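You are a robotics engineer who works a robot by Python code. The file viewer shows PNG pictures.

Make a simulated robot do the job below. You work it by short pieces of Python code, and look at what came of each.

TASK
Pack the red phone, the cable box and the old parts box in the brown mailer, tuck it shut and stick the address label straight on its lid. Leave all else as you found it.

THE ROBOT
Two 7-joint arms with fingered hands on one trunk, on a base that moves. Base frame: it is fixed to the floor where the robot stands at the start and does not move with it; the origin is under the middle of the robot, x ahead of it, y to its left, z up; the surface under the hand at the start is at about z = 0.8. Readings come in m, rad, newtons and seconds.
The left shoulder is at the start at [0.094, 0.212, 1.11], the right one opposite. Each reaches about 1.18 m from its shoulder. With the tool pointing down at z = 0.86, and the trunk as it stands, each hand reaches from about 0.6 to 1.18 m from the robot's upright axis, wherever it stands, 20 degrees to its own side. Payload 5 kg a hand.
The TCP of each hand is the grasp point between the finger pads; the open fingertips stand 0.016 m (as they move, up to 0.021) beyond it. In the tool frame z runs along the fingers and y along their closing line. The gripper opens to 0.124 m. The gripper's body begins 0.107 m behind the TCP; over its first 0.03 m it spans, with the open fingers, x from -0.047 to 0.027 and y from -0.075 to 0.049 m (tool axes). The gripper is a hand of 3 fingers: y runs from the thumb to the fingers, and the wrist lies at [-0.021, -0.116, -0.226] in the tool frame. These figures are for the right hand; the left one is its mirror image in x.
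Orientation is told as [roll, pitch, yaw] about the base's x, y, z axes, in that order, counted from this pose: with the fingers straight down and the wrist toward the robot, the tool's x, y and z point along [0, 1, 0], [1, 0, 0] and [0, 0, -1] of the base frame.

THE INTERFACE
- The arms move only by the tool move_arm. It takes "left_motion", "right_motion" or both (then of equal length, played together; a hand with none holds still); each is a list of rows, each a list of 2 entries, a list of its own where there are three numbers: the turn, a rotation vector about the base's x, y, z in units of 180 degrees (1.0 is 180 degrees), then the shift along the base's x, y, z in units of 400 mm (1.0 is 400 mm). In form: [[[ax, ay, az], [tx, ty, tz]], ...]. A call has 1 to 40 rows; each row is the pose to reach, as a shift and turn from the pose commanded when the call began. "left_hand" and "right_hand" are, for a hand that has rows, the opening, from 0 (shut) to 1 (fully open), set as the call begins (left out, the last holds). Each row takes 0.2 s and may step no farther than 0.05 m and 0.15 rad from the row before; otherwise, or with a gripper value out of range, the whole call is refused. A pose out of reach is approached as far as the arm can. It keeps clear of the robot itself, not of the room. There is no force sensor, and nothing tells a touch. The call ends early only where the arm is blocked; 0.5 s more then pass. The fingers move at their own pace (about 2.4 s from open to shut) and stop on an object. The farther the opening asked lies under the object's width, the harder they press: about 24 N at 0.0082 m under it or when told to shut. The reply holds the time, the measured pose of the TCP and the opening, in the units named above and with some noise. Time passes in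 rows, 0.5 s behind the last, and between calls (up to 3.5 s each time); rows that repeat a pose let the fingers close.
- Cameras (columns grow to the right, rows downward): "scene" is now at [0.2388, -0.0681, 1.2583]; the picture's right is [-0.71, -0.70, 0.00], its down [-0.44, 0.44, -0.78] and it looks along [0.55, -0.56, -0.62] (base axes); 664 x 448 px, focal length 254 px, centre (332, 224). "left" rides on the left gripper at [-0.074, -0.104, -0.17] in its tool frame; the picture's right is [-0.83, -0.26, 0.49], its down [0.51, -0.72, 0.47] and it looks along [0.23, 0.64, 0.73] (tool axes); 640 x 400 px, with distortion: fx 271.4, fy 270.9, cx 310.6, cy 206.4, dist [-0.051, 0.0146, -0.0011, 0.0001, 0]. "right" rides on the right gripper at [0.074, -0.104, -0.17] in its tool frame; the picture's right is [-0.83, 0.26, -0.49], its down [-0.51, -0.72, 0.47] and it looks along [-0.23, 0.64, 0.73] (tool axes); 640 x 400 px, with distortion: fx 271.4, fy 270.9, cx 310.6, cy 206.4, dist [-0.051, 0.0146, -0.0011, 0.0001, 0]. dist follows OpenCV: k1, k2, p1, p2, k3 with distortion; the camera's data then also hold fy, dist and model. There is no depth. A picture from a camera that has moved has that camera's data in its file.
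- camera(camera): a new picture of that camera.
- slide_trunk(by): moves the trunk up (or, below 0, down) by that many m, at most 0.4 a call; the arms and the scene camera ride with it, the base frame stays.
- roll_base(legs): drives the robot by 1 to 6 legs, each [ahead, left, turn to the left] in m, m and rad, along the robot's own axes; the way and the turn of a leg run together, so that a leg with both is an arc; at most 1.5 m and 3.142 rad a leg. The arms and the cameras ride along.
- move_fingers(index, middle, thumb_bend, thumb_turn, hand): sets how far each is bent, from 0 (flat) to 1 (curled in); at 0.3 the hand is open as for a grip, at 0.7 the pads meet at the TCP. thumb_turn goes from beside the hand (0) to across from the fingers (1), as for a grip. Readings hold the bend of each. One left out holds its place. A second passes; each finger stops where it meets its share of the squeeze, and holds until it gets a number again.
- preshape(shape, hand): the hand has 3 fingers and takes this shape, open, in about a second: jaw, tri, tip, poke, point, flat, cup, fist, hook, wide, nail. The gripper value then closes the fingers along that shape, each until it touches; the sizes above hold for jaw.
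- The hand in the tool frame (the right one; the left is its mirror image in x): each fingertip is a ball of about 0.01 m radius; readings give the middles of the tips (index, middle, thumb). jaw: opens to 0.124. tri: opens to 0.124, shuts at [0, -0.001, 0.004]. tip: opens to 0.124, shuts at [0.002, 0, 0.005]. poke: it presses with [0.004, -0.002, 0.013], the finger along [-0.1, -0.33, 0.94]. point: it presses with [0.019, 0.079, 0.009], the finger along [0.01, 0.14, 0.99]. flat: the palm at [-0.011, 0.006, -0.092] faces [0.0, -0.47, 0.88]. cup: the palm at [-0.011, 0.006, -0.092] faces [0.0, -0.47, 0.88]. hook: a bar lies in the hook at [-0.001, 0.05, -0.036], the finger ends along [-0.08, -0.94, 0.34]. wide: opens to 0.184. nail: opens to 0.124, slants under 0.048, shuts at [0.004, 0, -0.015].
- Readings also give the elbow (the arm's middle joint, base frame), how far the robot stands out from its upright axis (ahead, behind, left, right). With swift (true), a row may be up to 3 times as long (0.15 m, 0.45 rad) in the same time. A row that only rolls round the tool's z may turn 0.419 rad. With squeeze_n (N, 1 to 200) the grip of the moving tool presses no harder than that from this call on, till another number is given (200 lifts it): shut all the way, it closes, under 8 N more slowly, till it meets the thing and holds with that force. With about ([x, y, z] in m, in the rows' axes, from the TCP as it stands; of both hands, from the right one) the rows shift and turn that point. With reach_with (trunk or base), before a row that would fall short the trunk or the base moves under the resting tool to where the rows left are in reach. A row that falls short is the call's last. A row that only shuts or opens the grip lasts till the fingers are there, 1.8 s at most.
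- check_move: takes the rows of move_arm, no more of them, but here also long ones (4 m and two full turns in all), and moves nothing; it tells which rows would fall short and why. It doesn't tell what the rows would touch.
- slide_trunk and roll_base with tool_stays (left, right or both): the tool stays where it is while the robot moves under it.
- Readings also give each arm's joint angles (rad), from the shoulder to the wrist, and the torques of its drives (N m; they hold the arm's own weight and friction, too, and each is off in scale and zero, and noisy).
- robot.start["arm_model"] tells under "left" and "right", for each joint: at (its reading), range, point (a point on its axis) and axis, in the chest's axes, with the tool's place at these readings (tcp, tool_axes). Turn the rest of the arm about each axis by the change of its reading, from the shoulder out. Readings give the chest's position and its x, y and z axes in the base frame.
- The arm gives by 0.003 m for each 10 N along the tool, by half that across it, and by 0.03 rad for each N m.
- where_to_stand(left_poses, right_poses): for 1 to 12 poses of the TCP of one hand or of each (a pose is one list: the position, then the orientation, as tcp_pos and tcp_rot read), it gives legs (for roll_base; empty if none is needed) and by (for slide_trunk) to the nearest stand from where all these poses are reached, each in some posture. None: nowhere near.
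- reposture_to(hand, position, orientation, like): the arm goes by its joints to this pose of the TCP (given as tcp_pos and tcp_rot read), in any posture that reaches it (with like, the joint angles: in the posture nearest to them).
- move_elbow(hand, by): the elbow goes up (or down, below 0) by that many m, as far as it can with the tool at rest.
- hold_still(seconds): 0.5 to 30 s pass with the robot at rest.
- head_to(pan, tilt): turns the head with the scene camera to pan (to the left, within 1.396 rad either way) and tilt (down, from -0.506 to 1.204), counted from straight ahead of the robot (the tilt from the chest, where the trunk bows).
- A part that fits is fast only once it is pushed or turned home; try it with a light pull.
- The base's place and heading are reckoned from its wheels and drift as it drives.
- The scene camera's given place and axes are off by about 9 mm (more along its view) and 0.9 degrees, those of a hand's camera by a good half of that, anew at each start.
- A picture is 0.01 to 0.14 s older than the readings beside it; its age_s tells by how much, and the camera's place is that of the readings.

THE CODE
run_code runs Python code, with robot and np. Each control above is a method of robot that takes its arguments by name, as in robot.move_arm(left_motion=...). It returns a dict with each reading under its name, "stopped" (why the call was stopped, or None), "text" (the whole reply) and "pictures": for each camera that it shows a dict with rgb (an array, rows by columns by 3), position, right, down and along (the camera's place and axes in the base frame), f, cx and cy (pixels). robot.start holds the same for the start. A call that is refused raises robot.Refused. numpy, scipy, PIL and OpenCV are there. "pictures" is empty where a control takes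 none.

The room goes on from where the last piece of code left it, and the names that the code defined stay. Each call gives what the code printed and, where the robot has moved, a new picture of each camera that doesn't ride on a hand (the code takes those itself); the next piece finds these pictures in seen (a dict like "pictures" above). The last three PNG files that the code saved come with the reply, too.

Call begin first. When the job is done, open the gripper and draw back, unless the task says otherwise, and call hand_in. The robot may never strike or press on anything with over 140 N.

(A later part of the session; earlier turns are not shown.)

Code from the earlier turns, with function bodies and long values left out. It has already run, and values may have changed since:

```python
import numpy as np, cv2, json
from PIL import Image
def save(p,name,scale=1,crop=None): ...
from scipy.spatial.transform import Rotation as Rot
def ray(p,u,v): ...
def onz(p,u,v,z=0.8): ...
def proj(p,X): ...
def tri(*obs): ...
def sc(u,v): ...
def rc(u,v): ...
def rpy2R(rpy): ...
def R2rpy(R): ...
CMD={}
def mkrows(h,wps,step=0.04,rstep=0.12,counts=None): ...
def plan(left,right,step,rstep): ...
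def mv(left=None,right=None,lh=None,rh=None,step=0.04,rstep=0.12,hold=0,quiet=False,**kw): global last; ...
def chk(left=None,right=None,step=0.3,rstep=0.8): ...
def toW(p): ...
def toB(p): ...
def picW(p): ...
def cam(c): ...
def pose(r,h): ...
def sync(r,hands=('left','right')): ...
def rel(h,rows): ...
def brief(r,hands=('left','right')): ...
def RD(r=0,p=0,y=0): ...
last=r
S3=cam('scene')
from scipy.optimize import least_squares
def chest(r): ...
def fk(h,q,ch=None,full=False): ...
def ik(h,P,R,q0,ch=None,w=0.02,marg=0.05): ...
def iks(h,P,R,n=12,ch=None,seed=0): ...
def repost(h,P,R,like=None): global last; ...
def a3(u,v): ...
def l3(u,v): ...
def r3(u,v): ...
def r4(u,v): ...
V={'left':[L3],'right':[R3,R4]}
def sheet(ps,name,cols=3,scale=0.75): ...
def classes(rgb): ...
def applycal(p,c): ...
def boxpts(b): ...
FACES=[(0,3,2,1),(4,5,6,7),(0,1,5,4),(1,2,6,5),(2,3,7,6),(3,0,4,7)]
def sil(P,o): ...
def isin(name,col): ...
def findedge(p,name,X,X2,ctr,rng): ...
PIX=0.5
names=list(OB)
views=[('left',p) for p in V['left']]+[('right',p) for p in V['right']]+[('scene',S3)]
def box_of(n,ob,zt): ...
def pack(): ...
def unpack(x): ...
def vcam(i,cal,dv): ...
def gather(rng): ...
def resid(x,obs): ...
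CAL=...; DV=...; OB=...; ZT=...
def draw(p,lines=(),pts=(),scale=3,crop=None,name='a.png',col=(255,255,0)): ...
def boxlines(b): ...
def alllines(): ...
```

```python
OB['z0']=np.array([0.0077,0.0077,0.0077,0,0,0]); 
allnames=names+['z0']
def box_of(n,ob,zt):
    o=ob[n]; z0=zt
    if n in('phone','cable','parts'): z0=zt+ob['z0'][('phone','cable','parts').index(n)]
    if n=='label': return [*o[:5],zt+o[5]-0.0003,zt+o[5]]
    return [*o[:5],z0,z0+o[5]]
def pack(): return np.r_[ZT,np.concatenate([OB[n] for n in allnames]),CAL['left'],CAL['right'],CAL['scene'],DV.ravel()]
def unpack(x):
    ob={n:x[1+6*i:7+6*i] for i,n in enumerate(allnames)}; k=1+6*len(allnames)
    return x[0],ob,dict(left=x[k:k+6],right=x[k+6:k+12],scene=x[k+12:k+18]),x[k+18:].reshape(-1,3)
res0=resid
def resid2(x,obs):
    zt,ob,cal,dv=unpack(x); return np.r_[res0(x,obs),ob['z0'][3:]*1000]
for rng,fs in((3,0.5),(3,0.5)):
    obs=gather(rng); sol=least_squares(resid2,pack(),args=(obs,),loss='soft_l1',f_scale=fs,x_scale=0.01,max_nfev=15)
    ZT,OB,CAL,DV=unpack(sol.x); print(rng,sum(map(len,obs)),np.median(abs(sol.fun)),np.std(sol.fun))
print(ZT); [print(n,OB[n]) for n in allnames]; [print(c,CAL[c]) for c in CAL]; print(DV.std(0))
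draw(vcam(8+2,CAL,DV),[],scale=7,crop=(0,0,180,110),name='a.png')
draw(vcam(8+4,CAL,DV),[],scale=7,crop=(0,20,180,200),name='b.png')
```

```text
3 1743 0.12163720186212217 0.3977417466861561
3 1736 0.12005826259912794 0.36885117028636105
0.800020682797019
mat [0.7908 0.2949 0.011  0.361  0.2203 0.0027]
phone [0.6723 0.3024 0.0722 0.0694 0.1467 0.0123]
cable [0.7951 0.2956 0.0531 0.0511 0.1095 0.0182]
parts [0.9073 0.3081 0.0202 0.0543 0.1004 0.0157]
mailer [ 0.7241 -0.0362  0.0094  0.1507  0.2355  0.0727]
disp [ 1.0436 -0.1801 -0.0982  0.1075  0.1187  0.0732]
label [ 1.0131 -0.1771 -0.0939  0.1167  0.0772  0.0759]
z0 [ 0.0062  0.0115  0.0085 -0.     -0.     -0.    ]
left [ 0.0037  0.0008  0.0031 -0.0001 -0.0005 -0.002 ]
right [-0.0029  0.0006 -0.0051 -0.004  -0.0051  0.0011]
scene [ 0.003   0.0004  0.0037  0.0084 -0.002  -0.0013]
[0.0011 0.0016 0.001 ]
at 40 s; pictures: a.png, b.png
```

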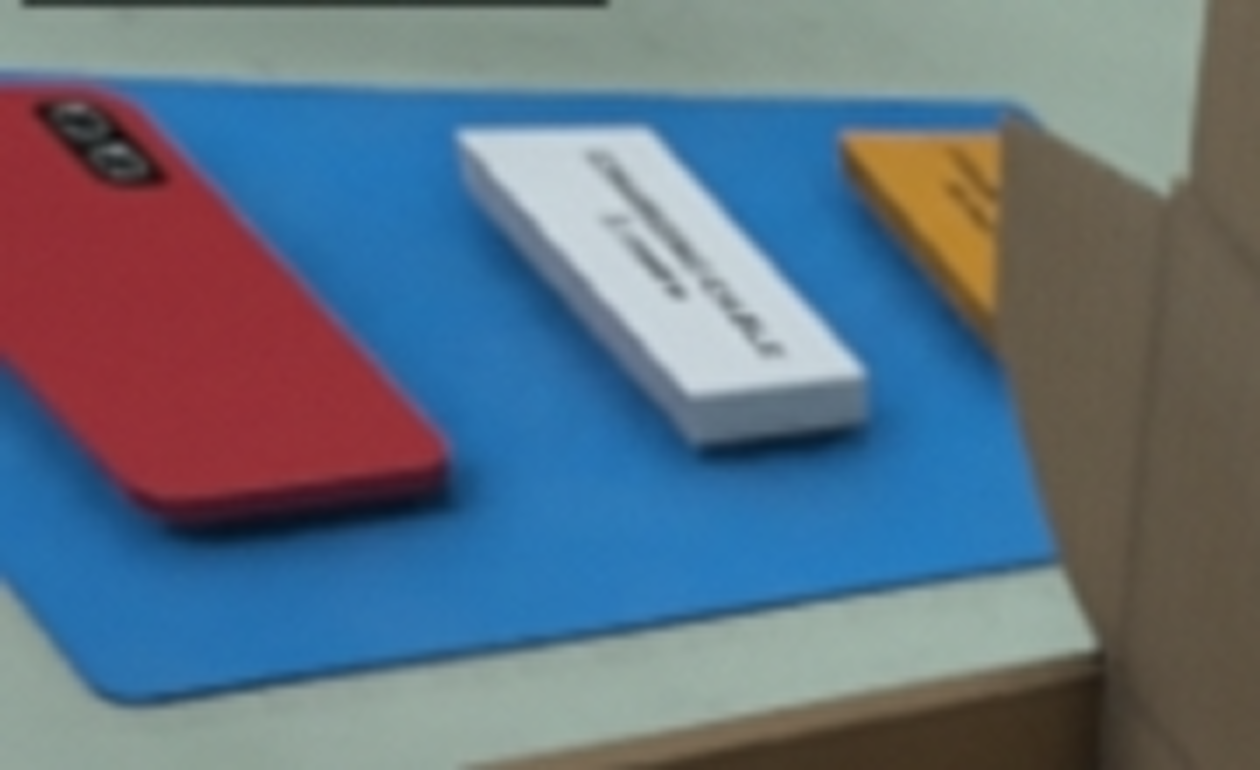

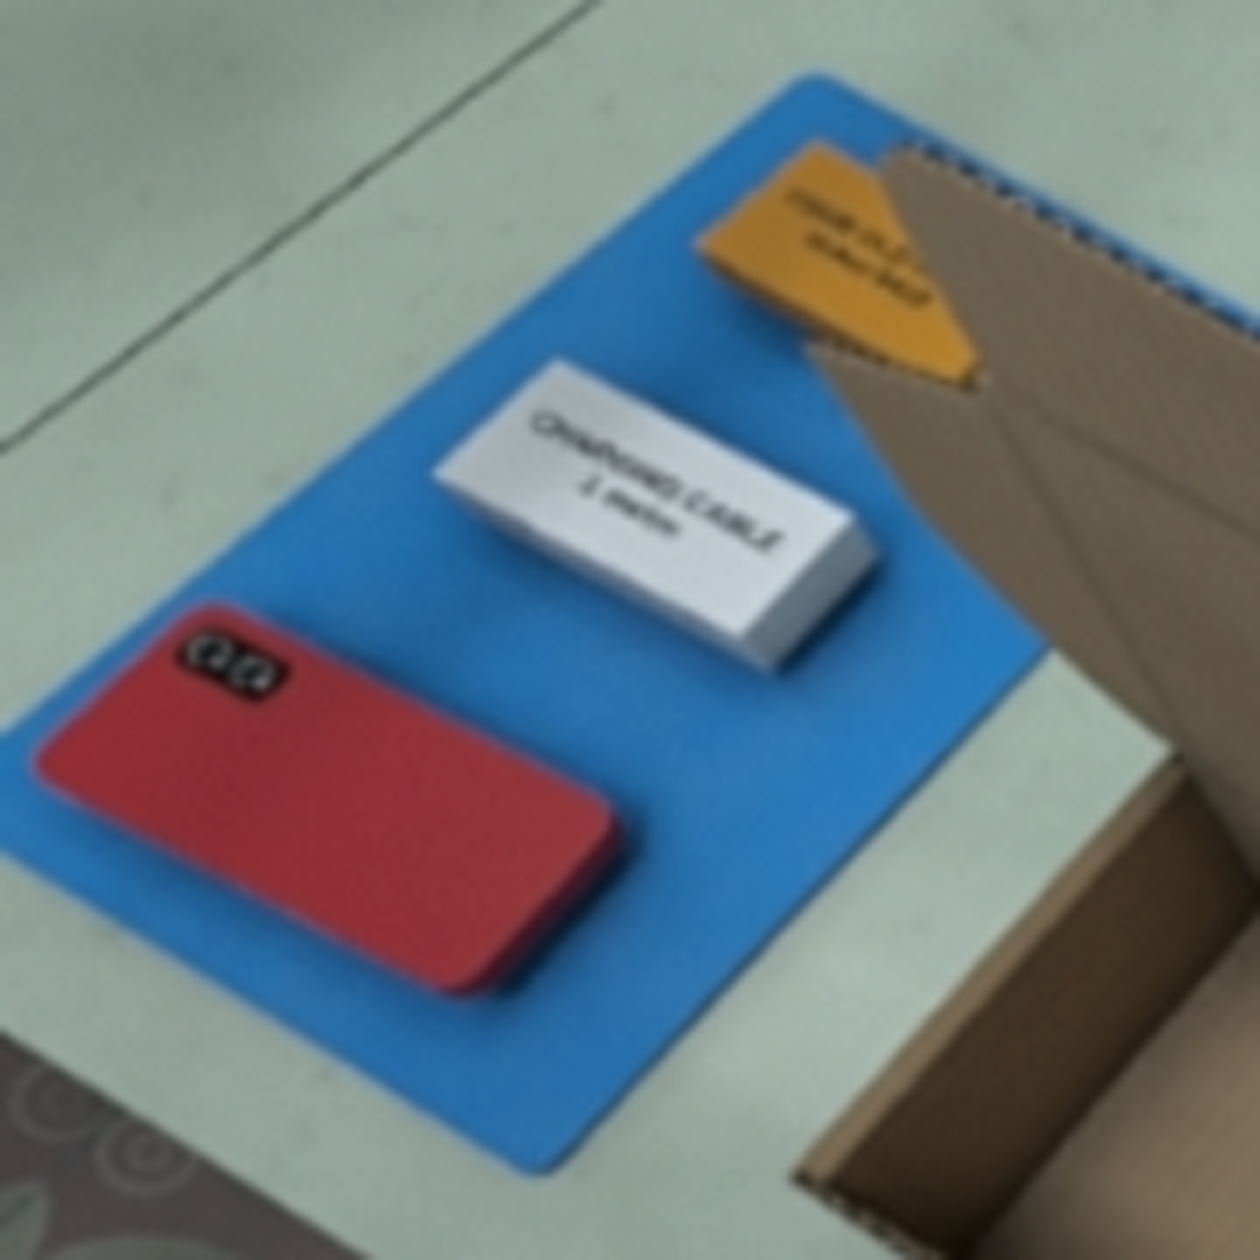

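```python
def cam(c): return applycal(picW(robot.camera(camera=c)['pictures'][c]),CAL[c])
def rect(p,O,U,Vv,ur,vr,res=0.0004,grid=0.01):
    us=np.arange(ur[0],ur[1],res); vs=np.arange(vr[1],vr[0],-res)
    X=np.array(O)+us[None,:,None]*np.array(U)+vs[:,None,None]*np.array(Vv)
    uv=proj(p,X.reshape(-1,3)).reshape(len(vs),len(us),2)-0.5
    im=cv2.remap(p['rgb'],uv[...,0].astype(np.float32),uv[...,1].astype(np.float32),cv2.INTER_CUBIC)
    if grid:
        for u in np.arange(np.ceil(ur[0]/grid),ur[1]/grid):
            for v in np.arange(np.ceil(vr[0]/grid),vr[1]/grid):
                c=(int(round((u*grid-ur[0])/res)),int(round((vr[1]-v*grid)/res)))
                big=(u%5==0 and v%5==0)
                cv2.circle(im,c,2 if big else 1,(255,0,0) if big else (255,255,0),-1)
                if big: cv2.putText(im,'%d,%d'%(round(u*grid*1000),round(v*grid*1000)),(c[0]+3,c[1]-3),cv2.FONT_HERSHEY_SIMPLEX,0.35,(255,255,255),1)
    return im
MC=np.array([0.7241,-0.0362,0.8]); MY=0.0094
ex=np.array([np.cos(MY),np.sin(MY),0]); ey=np.array([-np.sin(MY),np.cos(MY),0]); ez=np.array([0,0,1.])
Hh=MC+0.0735*ex+0.072*ez
ims=[rect(vcam(i,CAL,DV),Hh,-ey,ez,(-0.19,0.19),(-0.02,0.23),0.0005) for i in (1,3,8+2,8+4,8+7,17)]
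sheet(ims,'a.png',2,1)
ims=[rect(vcam(i,CAL,DV),MC+0.072*ez,-ey,ex,(-0.14,0.14),(-0.09,0.09),0.0004) for i in (0,5,8+1,8+6)]
sheet(ims,'b.png',2,1)
```

```text
at 40 s; pictures: a.png, b.png
```

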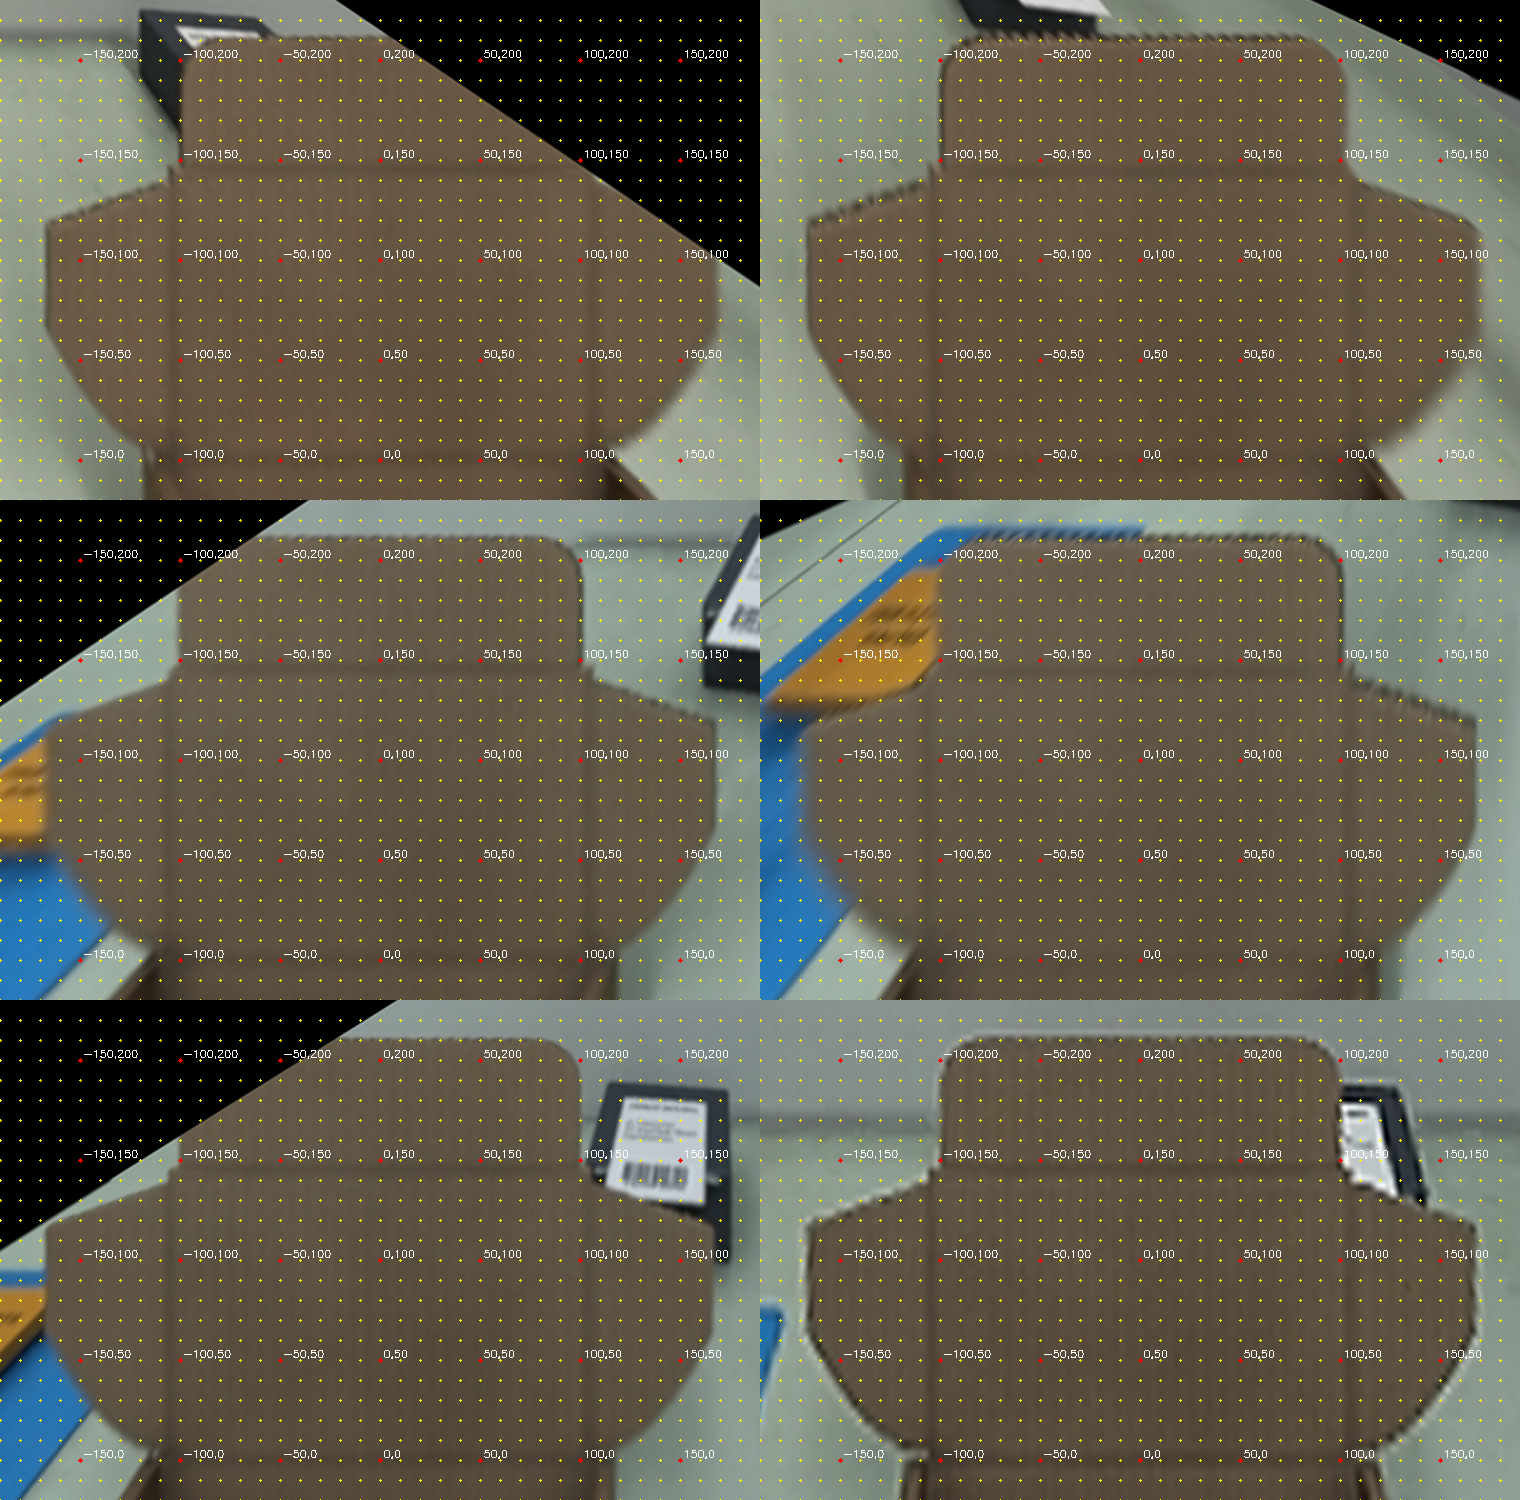

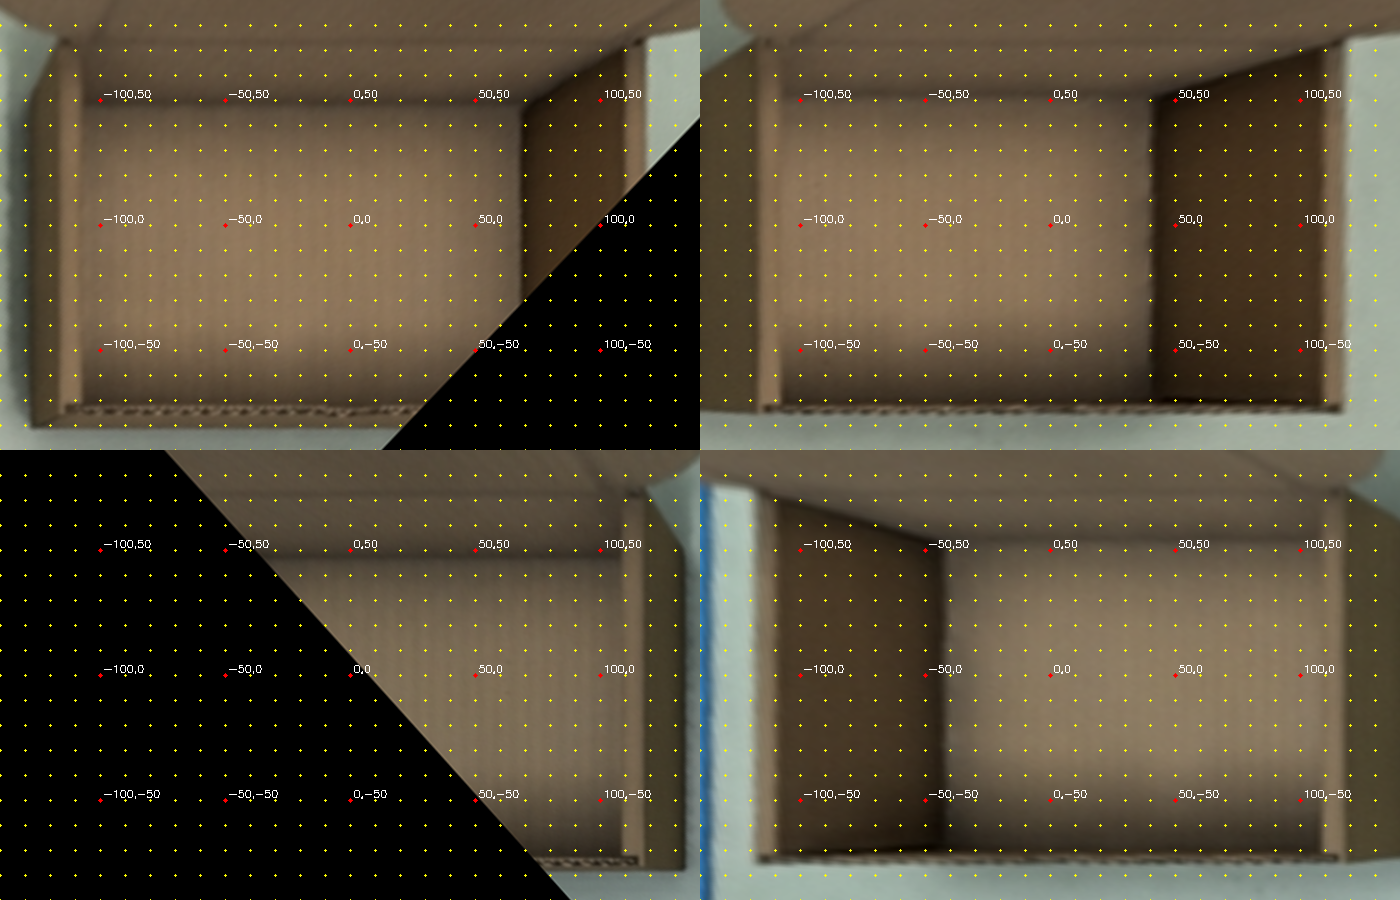

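```python
import re
def mvq(*a,**k): return mv(*a,**k)
q=np.array(last['left_joint angles'])
for P,R in (([0.50,0.03,1.22],RD(0,0,-90)),([0.50,0.03,1.2],Rot.from_euler('y',25,degrees=True).as_matrix()@RD(0,0,-90)),([0.52,0.03,1.28],RD(0,0,-90))):
    print(ik('left',np.array(P),R,q)); chk(left=[([0.58,0.25,1.2],RD(0,0,-20)),(P,R)])
```

```text
(array([ 1.6785,  0.6521, -0.7275,  2.1683,  1.7925, -1.5992, -0.0938]), np.float64(5.730491368645047e-07), np.float64(7.64246560811944e-06))
every row is in reach
left fingertips at the last pose, as now bent (base frame): [[0.235, -0.743, 1.215], [0.259, -0.75, 1.214], [0.279, -0.607, 1.217]]
(array([ 1.5478,  0.5496, -0.6735,  1.9715,  1.9853, -1.7319,  0.0159]), np.float64(5.535022357845324e-07), np.float64(7.2943414347789535e-06))
every row is in reach
left fingertips at the last pose, as now bent (base frame): [[0.234, -0.743, 1.199], [0.255, -0.749, 1.188], [0.279, -0.606, 1.198]]
(array([ 1.7669,  0.587 , -0.685 ,  2.0573,  1.8389, -1.6819, -0.0874]), np.float64(5.87644465226595e-07), np.float64(7.538562557349208e-06))
every row is in reach
left fingertips at the last pose, as now bent (base frame): [[0.254, -0.748, 1.275], [0.278, -0.755, 1.274], [0.299, -0.612, 1.277]]
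at 40 s; pictures: scene
```

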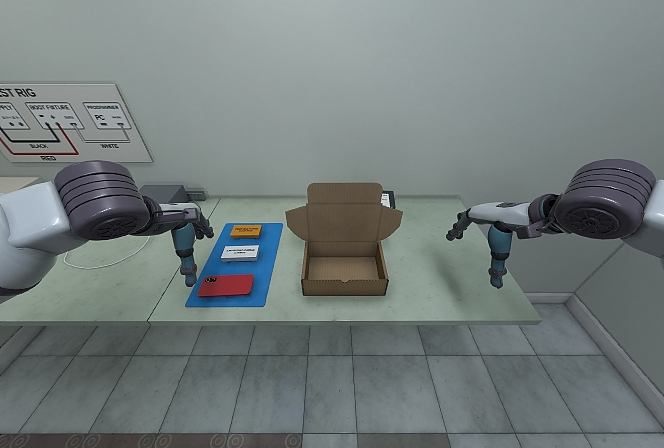

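```python
_mv=mv
import io,contextlib
def mv(*a,**k):
    b=io.StringIO()
    with contextlib.redirect_stdout(b): r=_mv(*a,**k)
    t=re.sub(r'"(left|right) joints allow a turn[^"]*"(, )?','',b.getvalue()).replace('[]\n','')
    print(t,end=''); return r
mv(left=[([0.58,0.25,1.22],RD(0,0,-20)),([0.52,-0.02,1.29],RD(0,0,-90))])
robot.head_to(pan=0,tilt=0.25)
HP=[]
def handpic(h='left'):
    p=cam('scene'); P,R=pose(last,h)
    print(last[h+'_gripper_width'],last[h+'_bend'],last[h+'_fingertips'])
    HP.append((p,P,R,last[h+'_fingertips']))
    return rect(p,P,R[:,1],-R[:,2],(-0.16,0.13),(-0.03,0.27),0.0005)
ims=[]
for g in (1,0.7,0.4,0.0):
    mv(left=CMD['left'],lh=g,hold=6,quiet=True); ims.append(handpic())
sheet(ims,'a.png',2,1)
```

```text
left pos [ 0.5196 -0.0202  1.2906] rpy [ -0.    0.3 -90. ] w 0.1234 err [-0.0004 -0.0002  0.0006] rerr [0.3 0.  0. ] j [1.885, 0.557, -0.841, 2.025, 1.843, -1.569, -0.054] elb [0.4823 0.4416 1.2466]
t 43.6 stopped None
0.1234 [0.3, 0.3, 0.3, 0.97] [[-0.0101, 0.0718, 0.0042], [0.0161, 0.0718, 0.0052], [-0.0001, -0.0715, 0.0015]]
0.0874 [0.42, 0.42, 0.42, 0.99] [[-0.0083, 0.0529, 0.005], [0.0148, 0.0536, 0.0048], [0.0005, -0.0543, 0.0041]]
0.0482 [0.54, 0.54, 0.55, 1.0] [[-0.0081, 0.0343, 0.0049], [0.0148, 0.0352, 0.0048], [0.0002, -0.0365, 0.0035]]
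0.0 [0.7, 0.72, 0.71, 1.0] [[-0.0112, 0.0044, 0.0045], [0.0158, 0.004, 0.0025], [0.0, -0.0037, 0.003]]
at 54 s; pictures: scene, a.png
```

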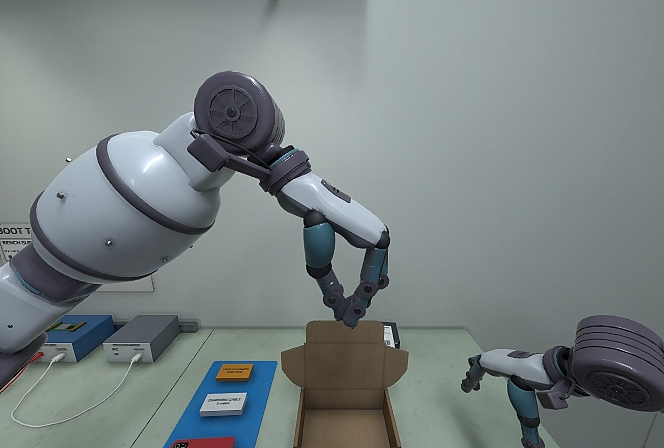

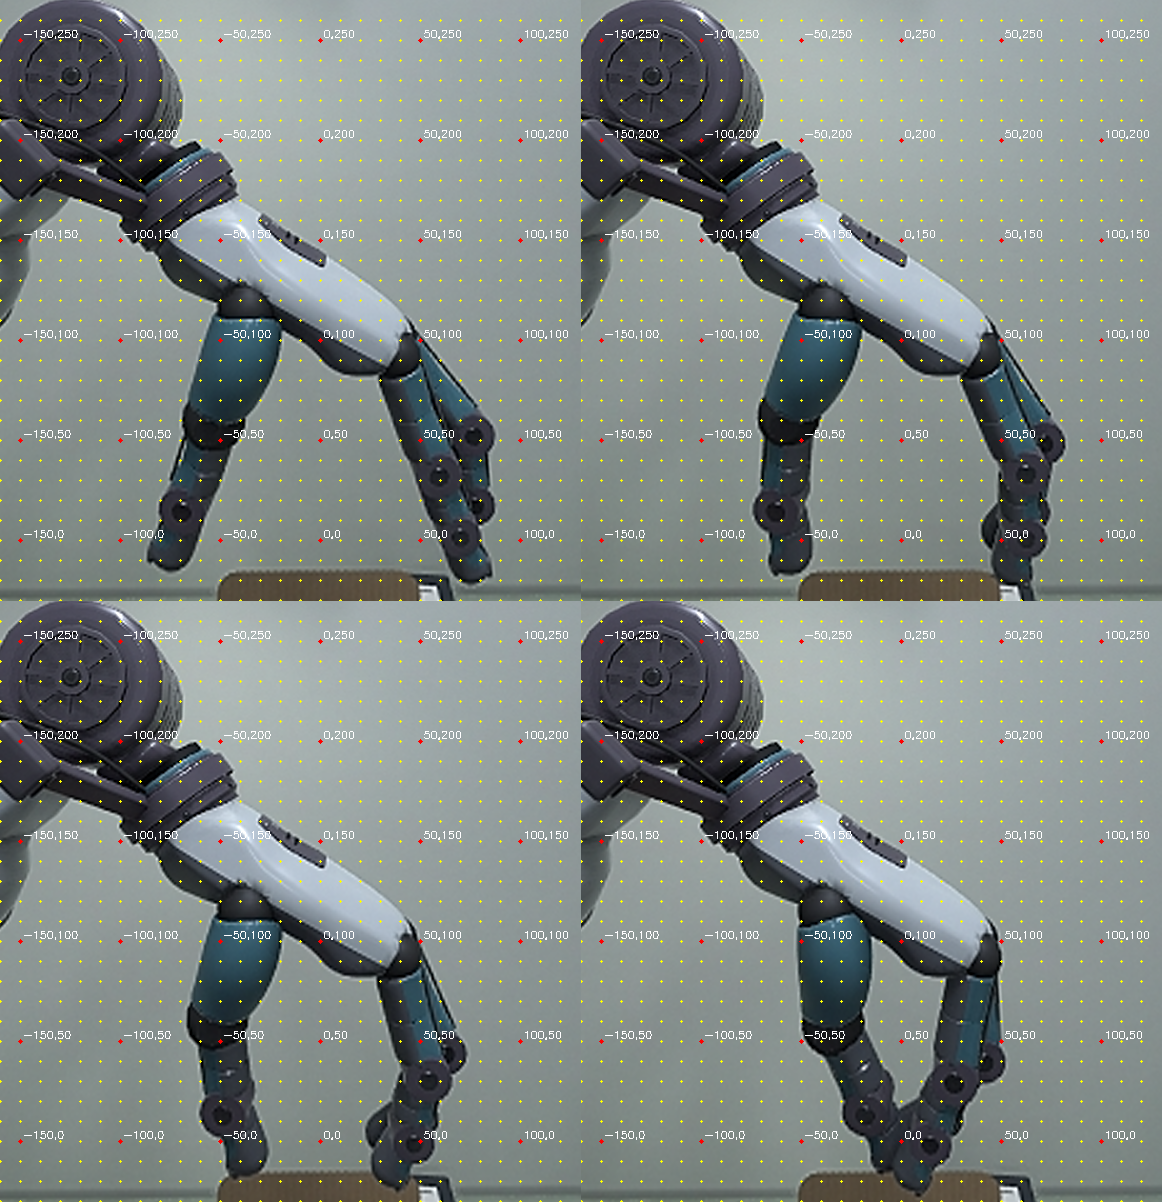

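```python
def shape(sh,h):
    global last
    last=robot.preshape(shape=sh,hand=h); return last
def fing(h,**k):
    global last
    last=robot.move_fingers(hand=h,**k); print(last[h+'_bend'],last[h+'_fingertips'],last['stopped']); return last
def handpic(h='left',t=''):
    p=cam('scene'); P,R=pose(last,h)
    print(t,last[h+'_gripper_width'],last[h+'_bend'],last[h+'_fingertips'])
    HP.append((p,P,R,last[h+'_fingertips']))
    im=rect(p,P,R[:,1],-R[:,2],(-0.12,0.15),(-0.03,0.17),0.0005); cv2.putText(im,t,(5,390),0,0.7,(255,255,0),2); return im
ims=[]
for sh,gs in (('tip',(0.6,0)),('nail',(0.6,0.1)),('tri',(0.6,)),('wide',(0.82,)),('poke',(None,)),('point',(None,)),('flat',(None,))):
    shape(sh,'left')
    for g in gs:
        if g is not None: mv(left=CMD['left'],lh=g,hold=4,quiet=True)
        ims.append(handpic(t='%s %s'%(sh,g)))
sheet(ims,'a.png',3,1)
```

```text
tip 0.6 0.0739 [0.46, 0.93, 0.46, 1.0] [[0.0003, 0.0462, 0.0043], [0.0123, -0.0031, -0.0567], [0.0, -0.0478, 0.0041]]
tip 0 0.0 [0.7, 1.0, 0.7, 1.0] [[-0.0042, 0.0054, 0.0043], [0.0136, -0.0046, -0.0696], [0.0025, -0.007, 0.0029]]
nail 0.6 0.0748 [0.45, 0.93, 0.46, 1.0] [[-0.0007, 0.0475, 0.0048], [0.0132, -0.0036, -0.0568], [0.0002, -0.0477, 0.0043]]
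nail 0.1 0.0125 [0.73, 0.93, 0.5, 1.0] [[-0.006, 0.0167, -0.0146], [0.0132, -0.0036, -0.0568], [-0.003, -0.0165, -0.0156]]
tri 0.6 0.0744 [0.46, 0.46, 0.46, 0.99] [[-0.0111, 0.0468, 0.0057], [0.0117, 0.0471, 0.0055], [-0.0003, -0.0482, 0.0034]]
wide 0.82 0.1529 [0.25, 0.25, 0.0, 1.0] [[-0.0075, 0.0844, -0.0049], [0.0165, 0.0847, -0.0037], [-0.0008, -0.0857, -0.0058]]
poke None 0.0 [0.7, 0.9, 1.0, 0.87] [[-0.0037, 0.0044, 0.0049], [0.0129, -0.004, -0.051], [-0.0189, -0.0008, -0.043]]
point None 0.119 [0.28, 0.98, 0.98, 0.63] [[-0.0192, 0.0789, -0.0002], [0.0141, -0.0085, -0.0661], [-0.0241, 0.0403, -0.0328]]
flat None 0.119 [0.03, 0.06, 0.33, 0.1] [[-0.0159, 0.1163, -0.0277], [0.0148, 0.121, -0.0141], [-0.0529, 0.07, -0.0591]]
at 78 s; pictures: scene, a.png
```

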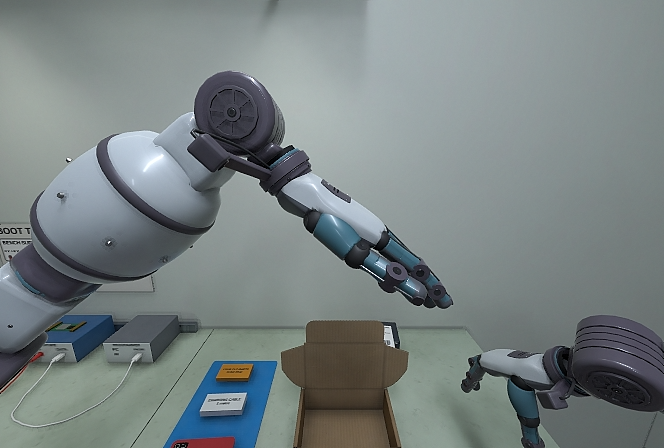

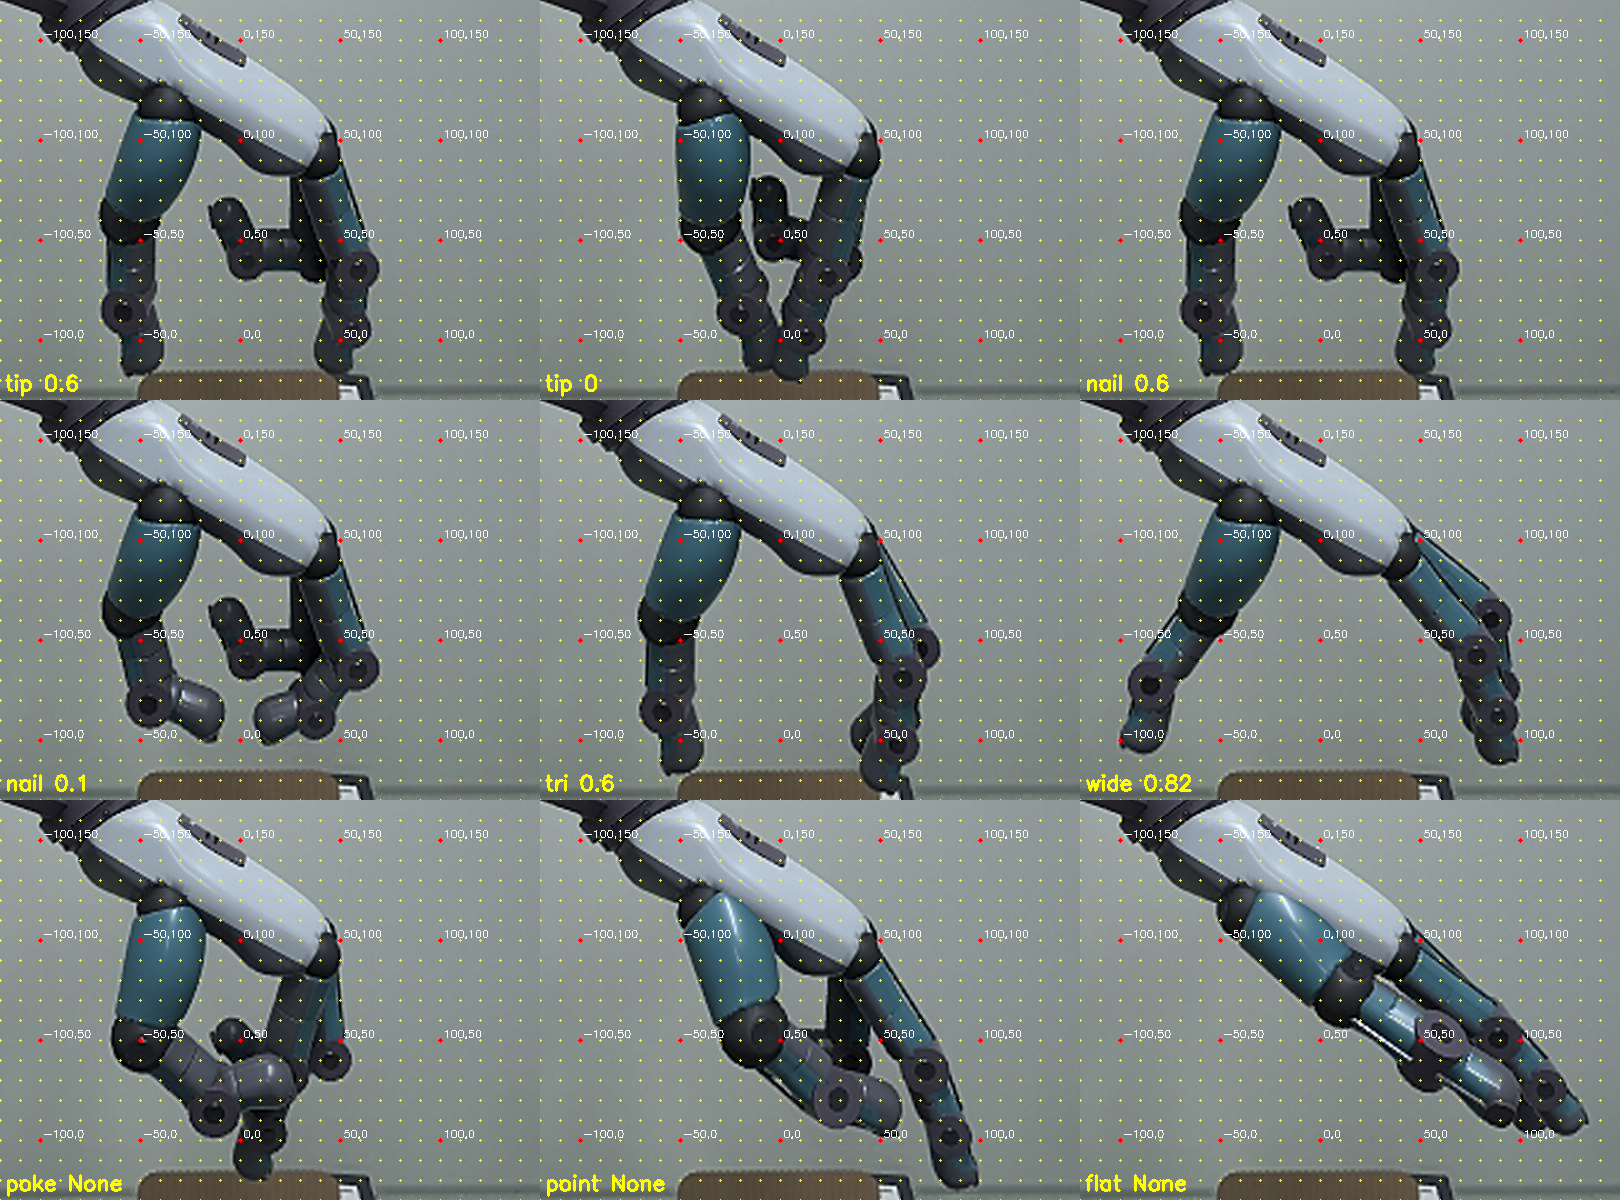

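```python
shape('tip','left'); robot.head_to(pan=0,tilt=0.85)
mv(left=[([0.58,0.25,1.15],RD(0,0,-20)),([0.6723,0.3024,0.90],RD(0,0,4.1))],lh=0.78,hold=2)
chk(left=[([0.6723,0.3024,0.819],None),([0.6723,0.3024,0.95],None),([0.69,0.16,0.95],RD()),([0.70,-0.036,0.95],RD()),([0.724,-0.036,0.95],RD()),([0.724,-0.036,0.817],RD())])
def tipsW(h,r=None):
    r=r or last; P,R=pose(r,h); return P+np.array(r[h+'_fingertips'])@R.T
p=cam('left'); draw(p,alllines(),tipsW('left'),scale=2,name='a.png'); print(tipsW('left'))
```

```text
left pos [0.6718 0.3022 0.8995] rpy [-0.2  0.   4.2] w 0.0968 err [-0.0005 -0.0002 -0.0005] rerr [-0.2 -0.   0.1] j [1.295, 1.143, -1.059, 2.096, 0.716, -1.216, 1.044] elb [0.2456 0.631  1.1336]
t 84.8 stopped None
every row is in reach
left fingertips at the last pose, as now bent (base frame): [[0.518, -0.811, 0.811], [0.46, -0.783, 0.873], [0.404, -0.782, 0.812]]
[[0.7291 0.3072 0.8941]
 [0.6657 0.3153 0.9567]
 [0.6138 0.2975 0.8956]]
at 85 s; pictures: scene, a.png
```

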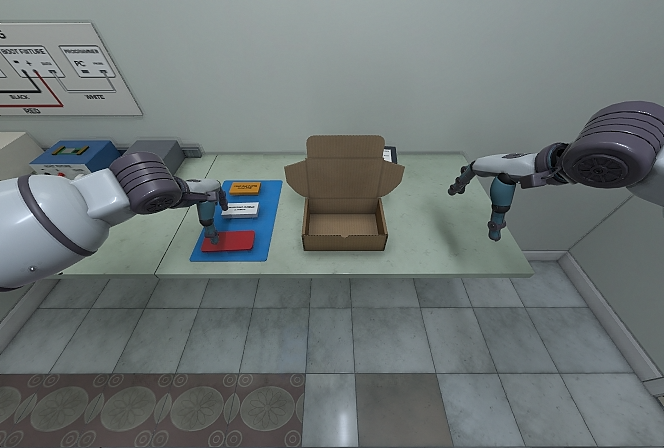

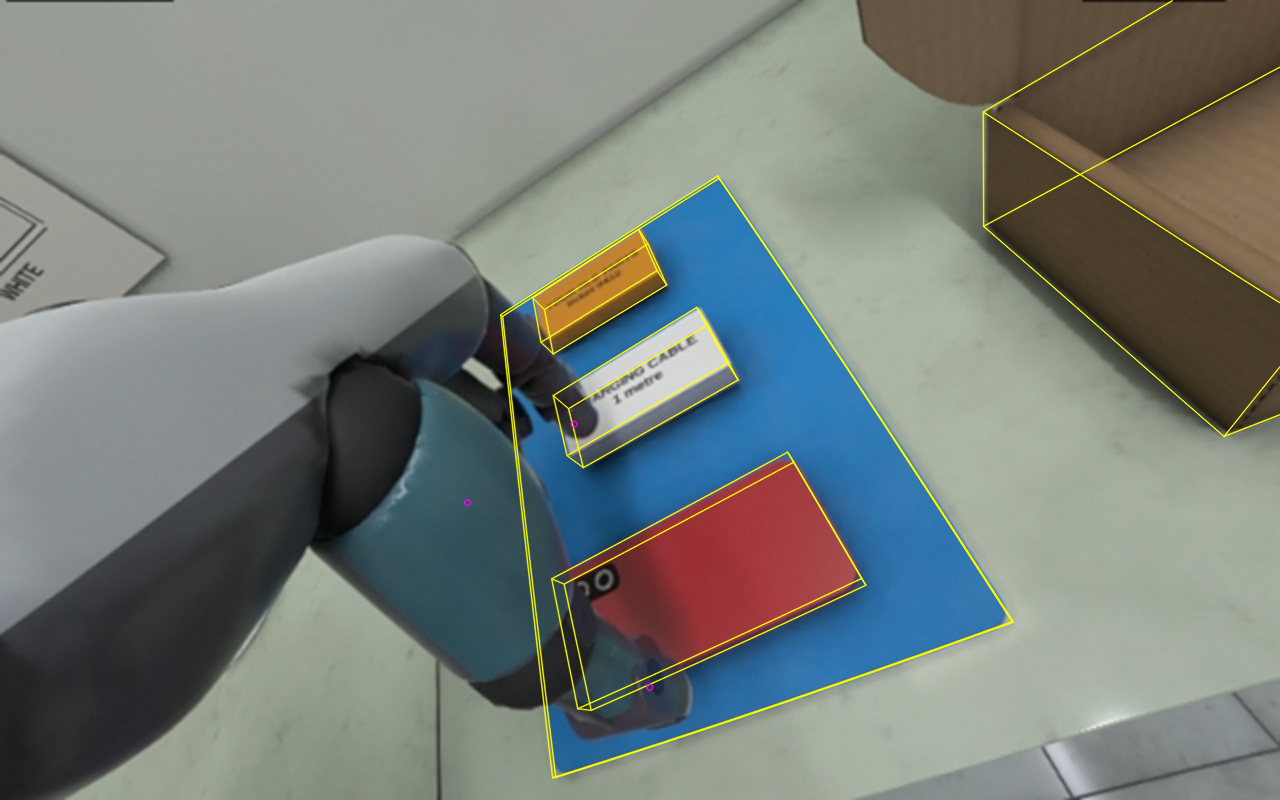

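```python
mv(left=([0.6728,0.3026,0.8193],RD(0,0,4.1)),step=0.015,hold=2)
p=cam('left'); draw(p,[],tipsW('left'),scale=4,crop=(200,120,520,400),name='a.png'); print(tipsW('left'))
p=cam('scene'); draw(p,[],tipsW('left'),scale=8,crop=(170,170,290,280),name='b.png')
```

```text
left pos [0.6718 0.302  0.8183] rpy [-0.2  0.   4.1] w 0.0968 err [-0.001  -0.0006 -0.001 ] rerr [-0.2 -0.   0. ] j [1.199, 1.107, -1.112, 2.023, 0.586, -1.11, 1.087] elb [0.2421 0.6234 1.1007]
t 86.4 stopped None
[[0.7291 0.307  0.8129]
 [0.6658 0.3151 0.8755]
 [0.6138 0.2973 0.8144]]
at 86 s; pictures: scene, a.png, b.png
```

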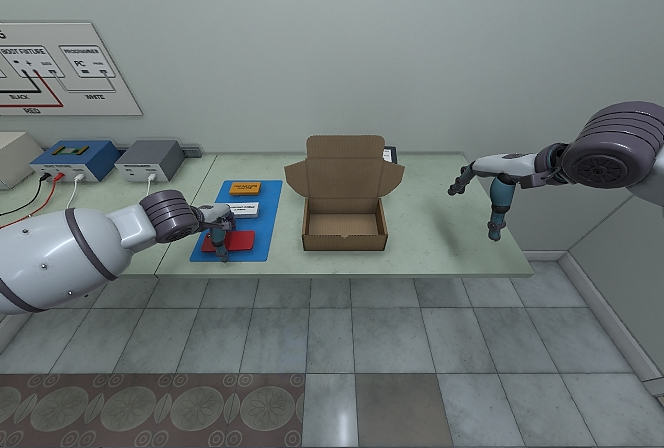

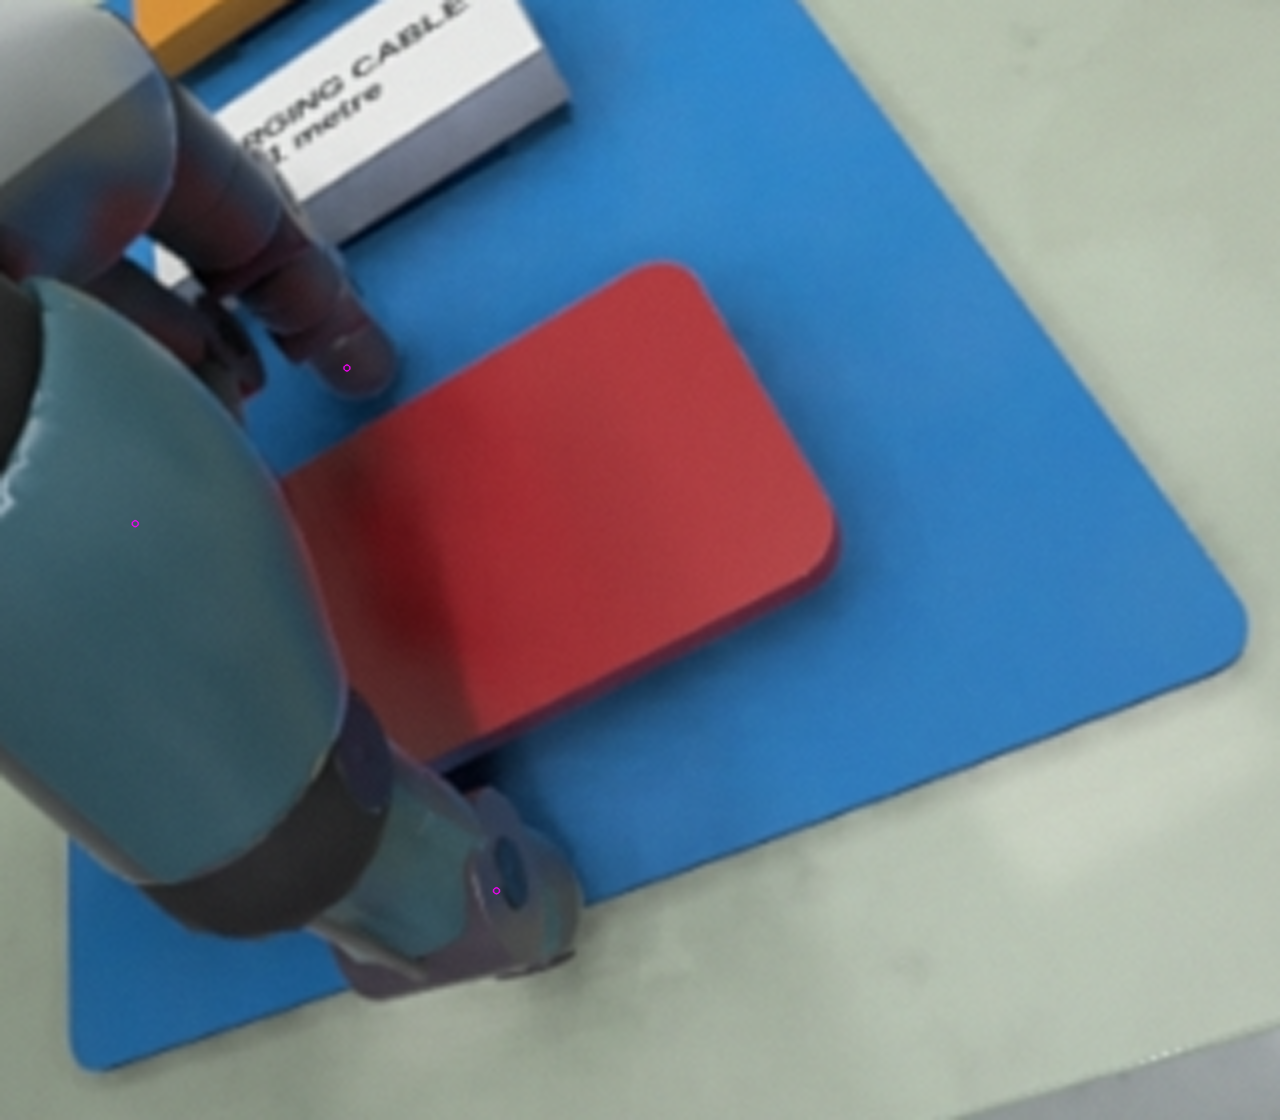

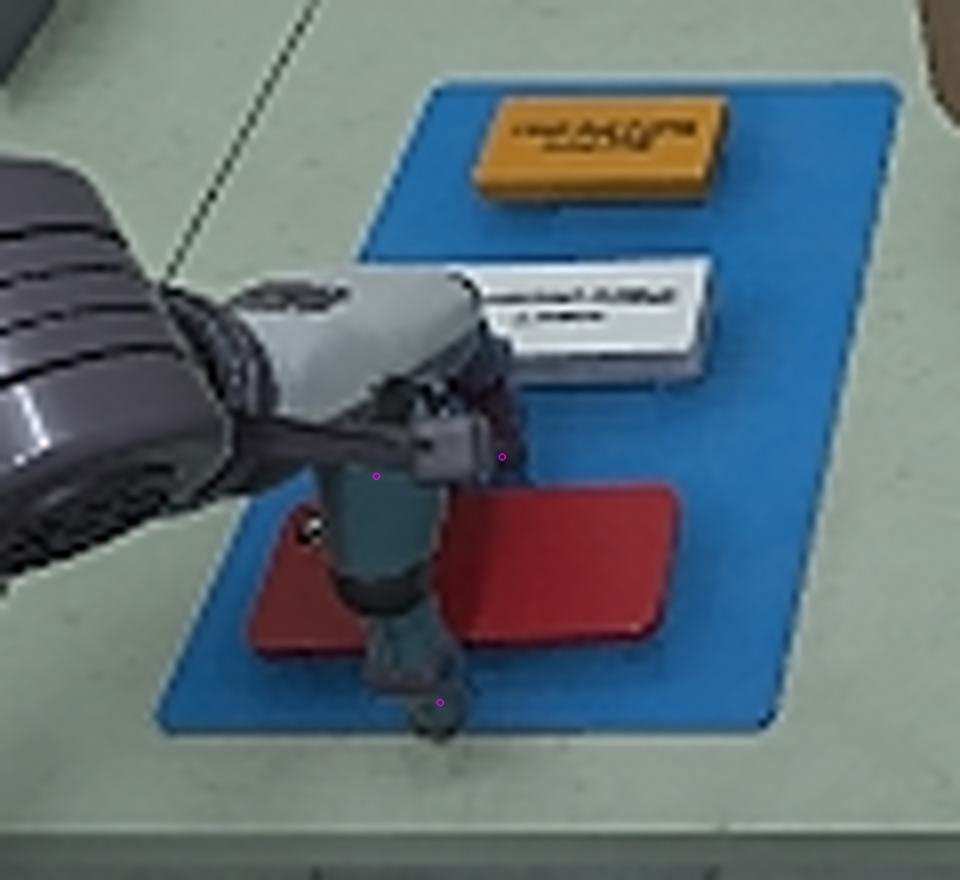

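```python
mv(left=([0.6733,0.3030,0.8198],RD(0,0,4.1)),quiet=True)
mv(left=CMD['left'],lh=0,hold=6,squeeze_n=16); print(last['left_fingertips'])
GP=pose(last,'left')
mv(left=([0.6733,0.3030,0.842],RD(0,0,4.1)),step=0.006,hold=3); print(last['left_fingertips'])
def carried(n,h='left'):
    P,R=pose(last,h); B=boxpts(box_of(n,OB,ZT)); B=(B-GP[0])@GP[1]@R.T+P
    return [B[[0,1,2,3,0]],B[[4,5,6,7,4]]]
p=cam('left'); draw(p,carried('phone'),tipsW('left'),scale=4,crop=(200,120,520,400),name='a.png')
p=cam('scene'); draw(p,carried('phone'),tipsW('left'),scale=8,crop=(170,170,290,280),name='b.png')
```

```text
left pos [0.6743 0.3018 0.8196] rpy [-0.2 -0.1  4.1] w 0.0632 err [ 0.001  -0.0012 -0.0002] rerr [-0.2 -0.1  0. ] j [1.201, 1.108, -1.11, 2.021, 0.586, -1.108, 1.086] elb [0.2402 0.6199 1.1017]
t 89.5 stopped None
[[0.0006, 0.0396, 0.0054], [0.0135, -0.005, -0.0687], [-0.0003, -0.0439, 0.0036]]
left pos [0.6725 0.3031 0.8411] rpy [-0.2  0.   4.1] w 0.0629 err [-0.0008  0.0001 -0.0009] rerr [-0.2 -0.   0. ] j [1.22, 1.119, -1.093, 2.046, 0.621, -1.14, 1.072] elb [0.2443 0.6265 1.1116]
t 91.0 stopped None
[[0.0006, 0.0396, 0.0054], [0.0128, -0.0032, -0.072], [-0.0003, -0.0439, 0.0036]]
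at 91 s; pictures: scene, a.png, b.png
```

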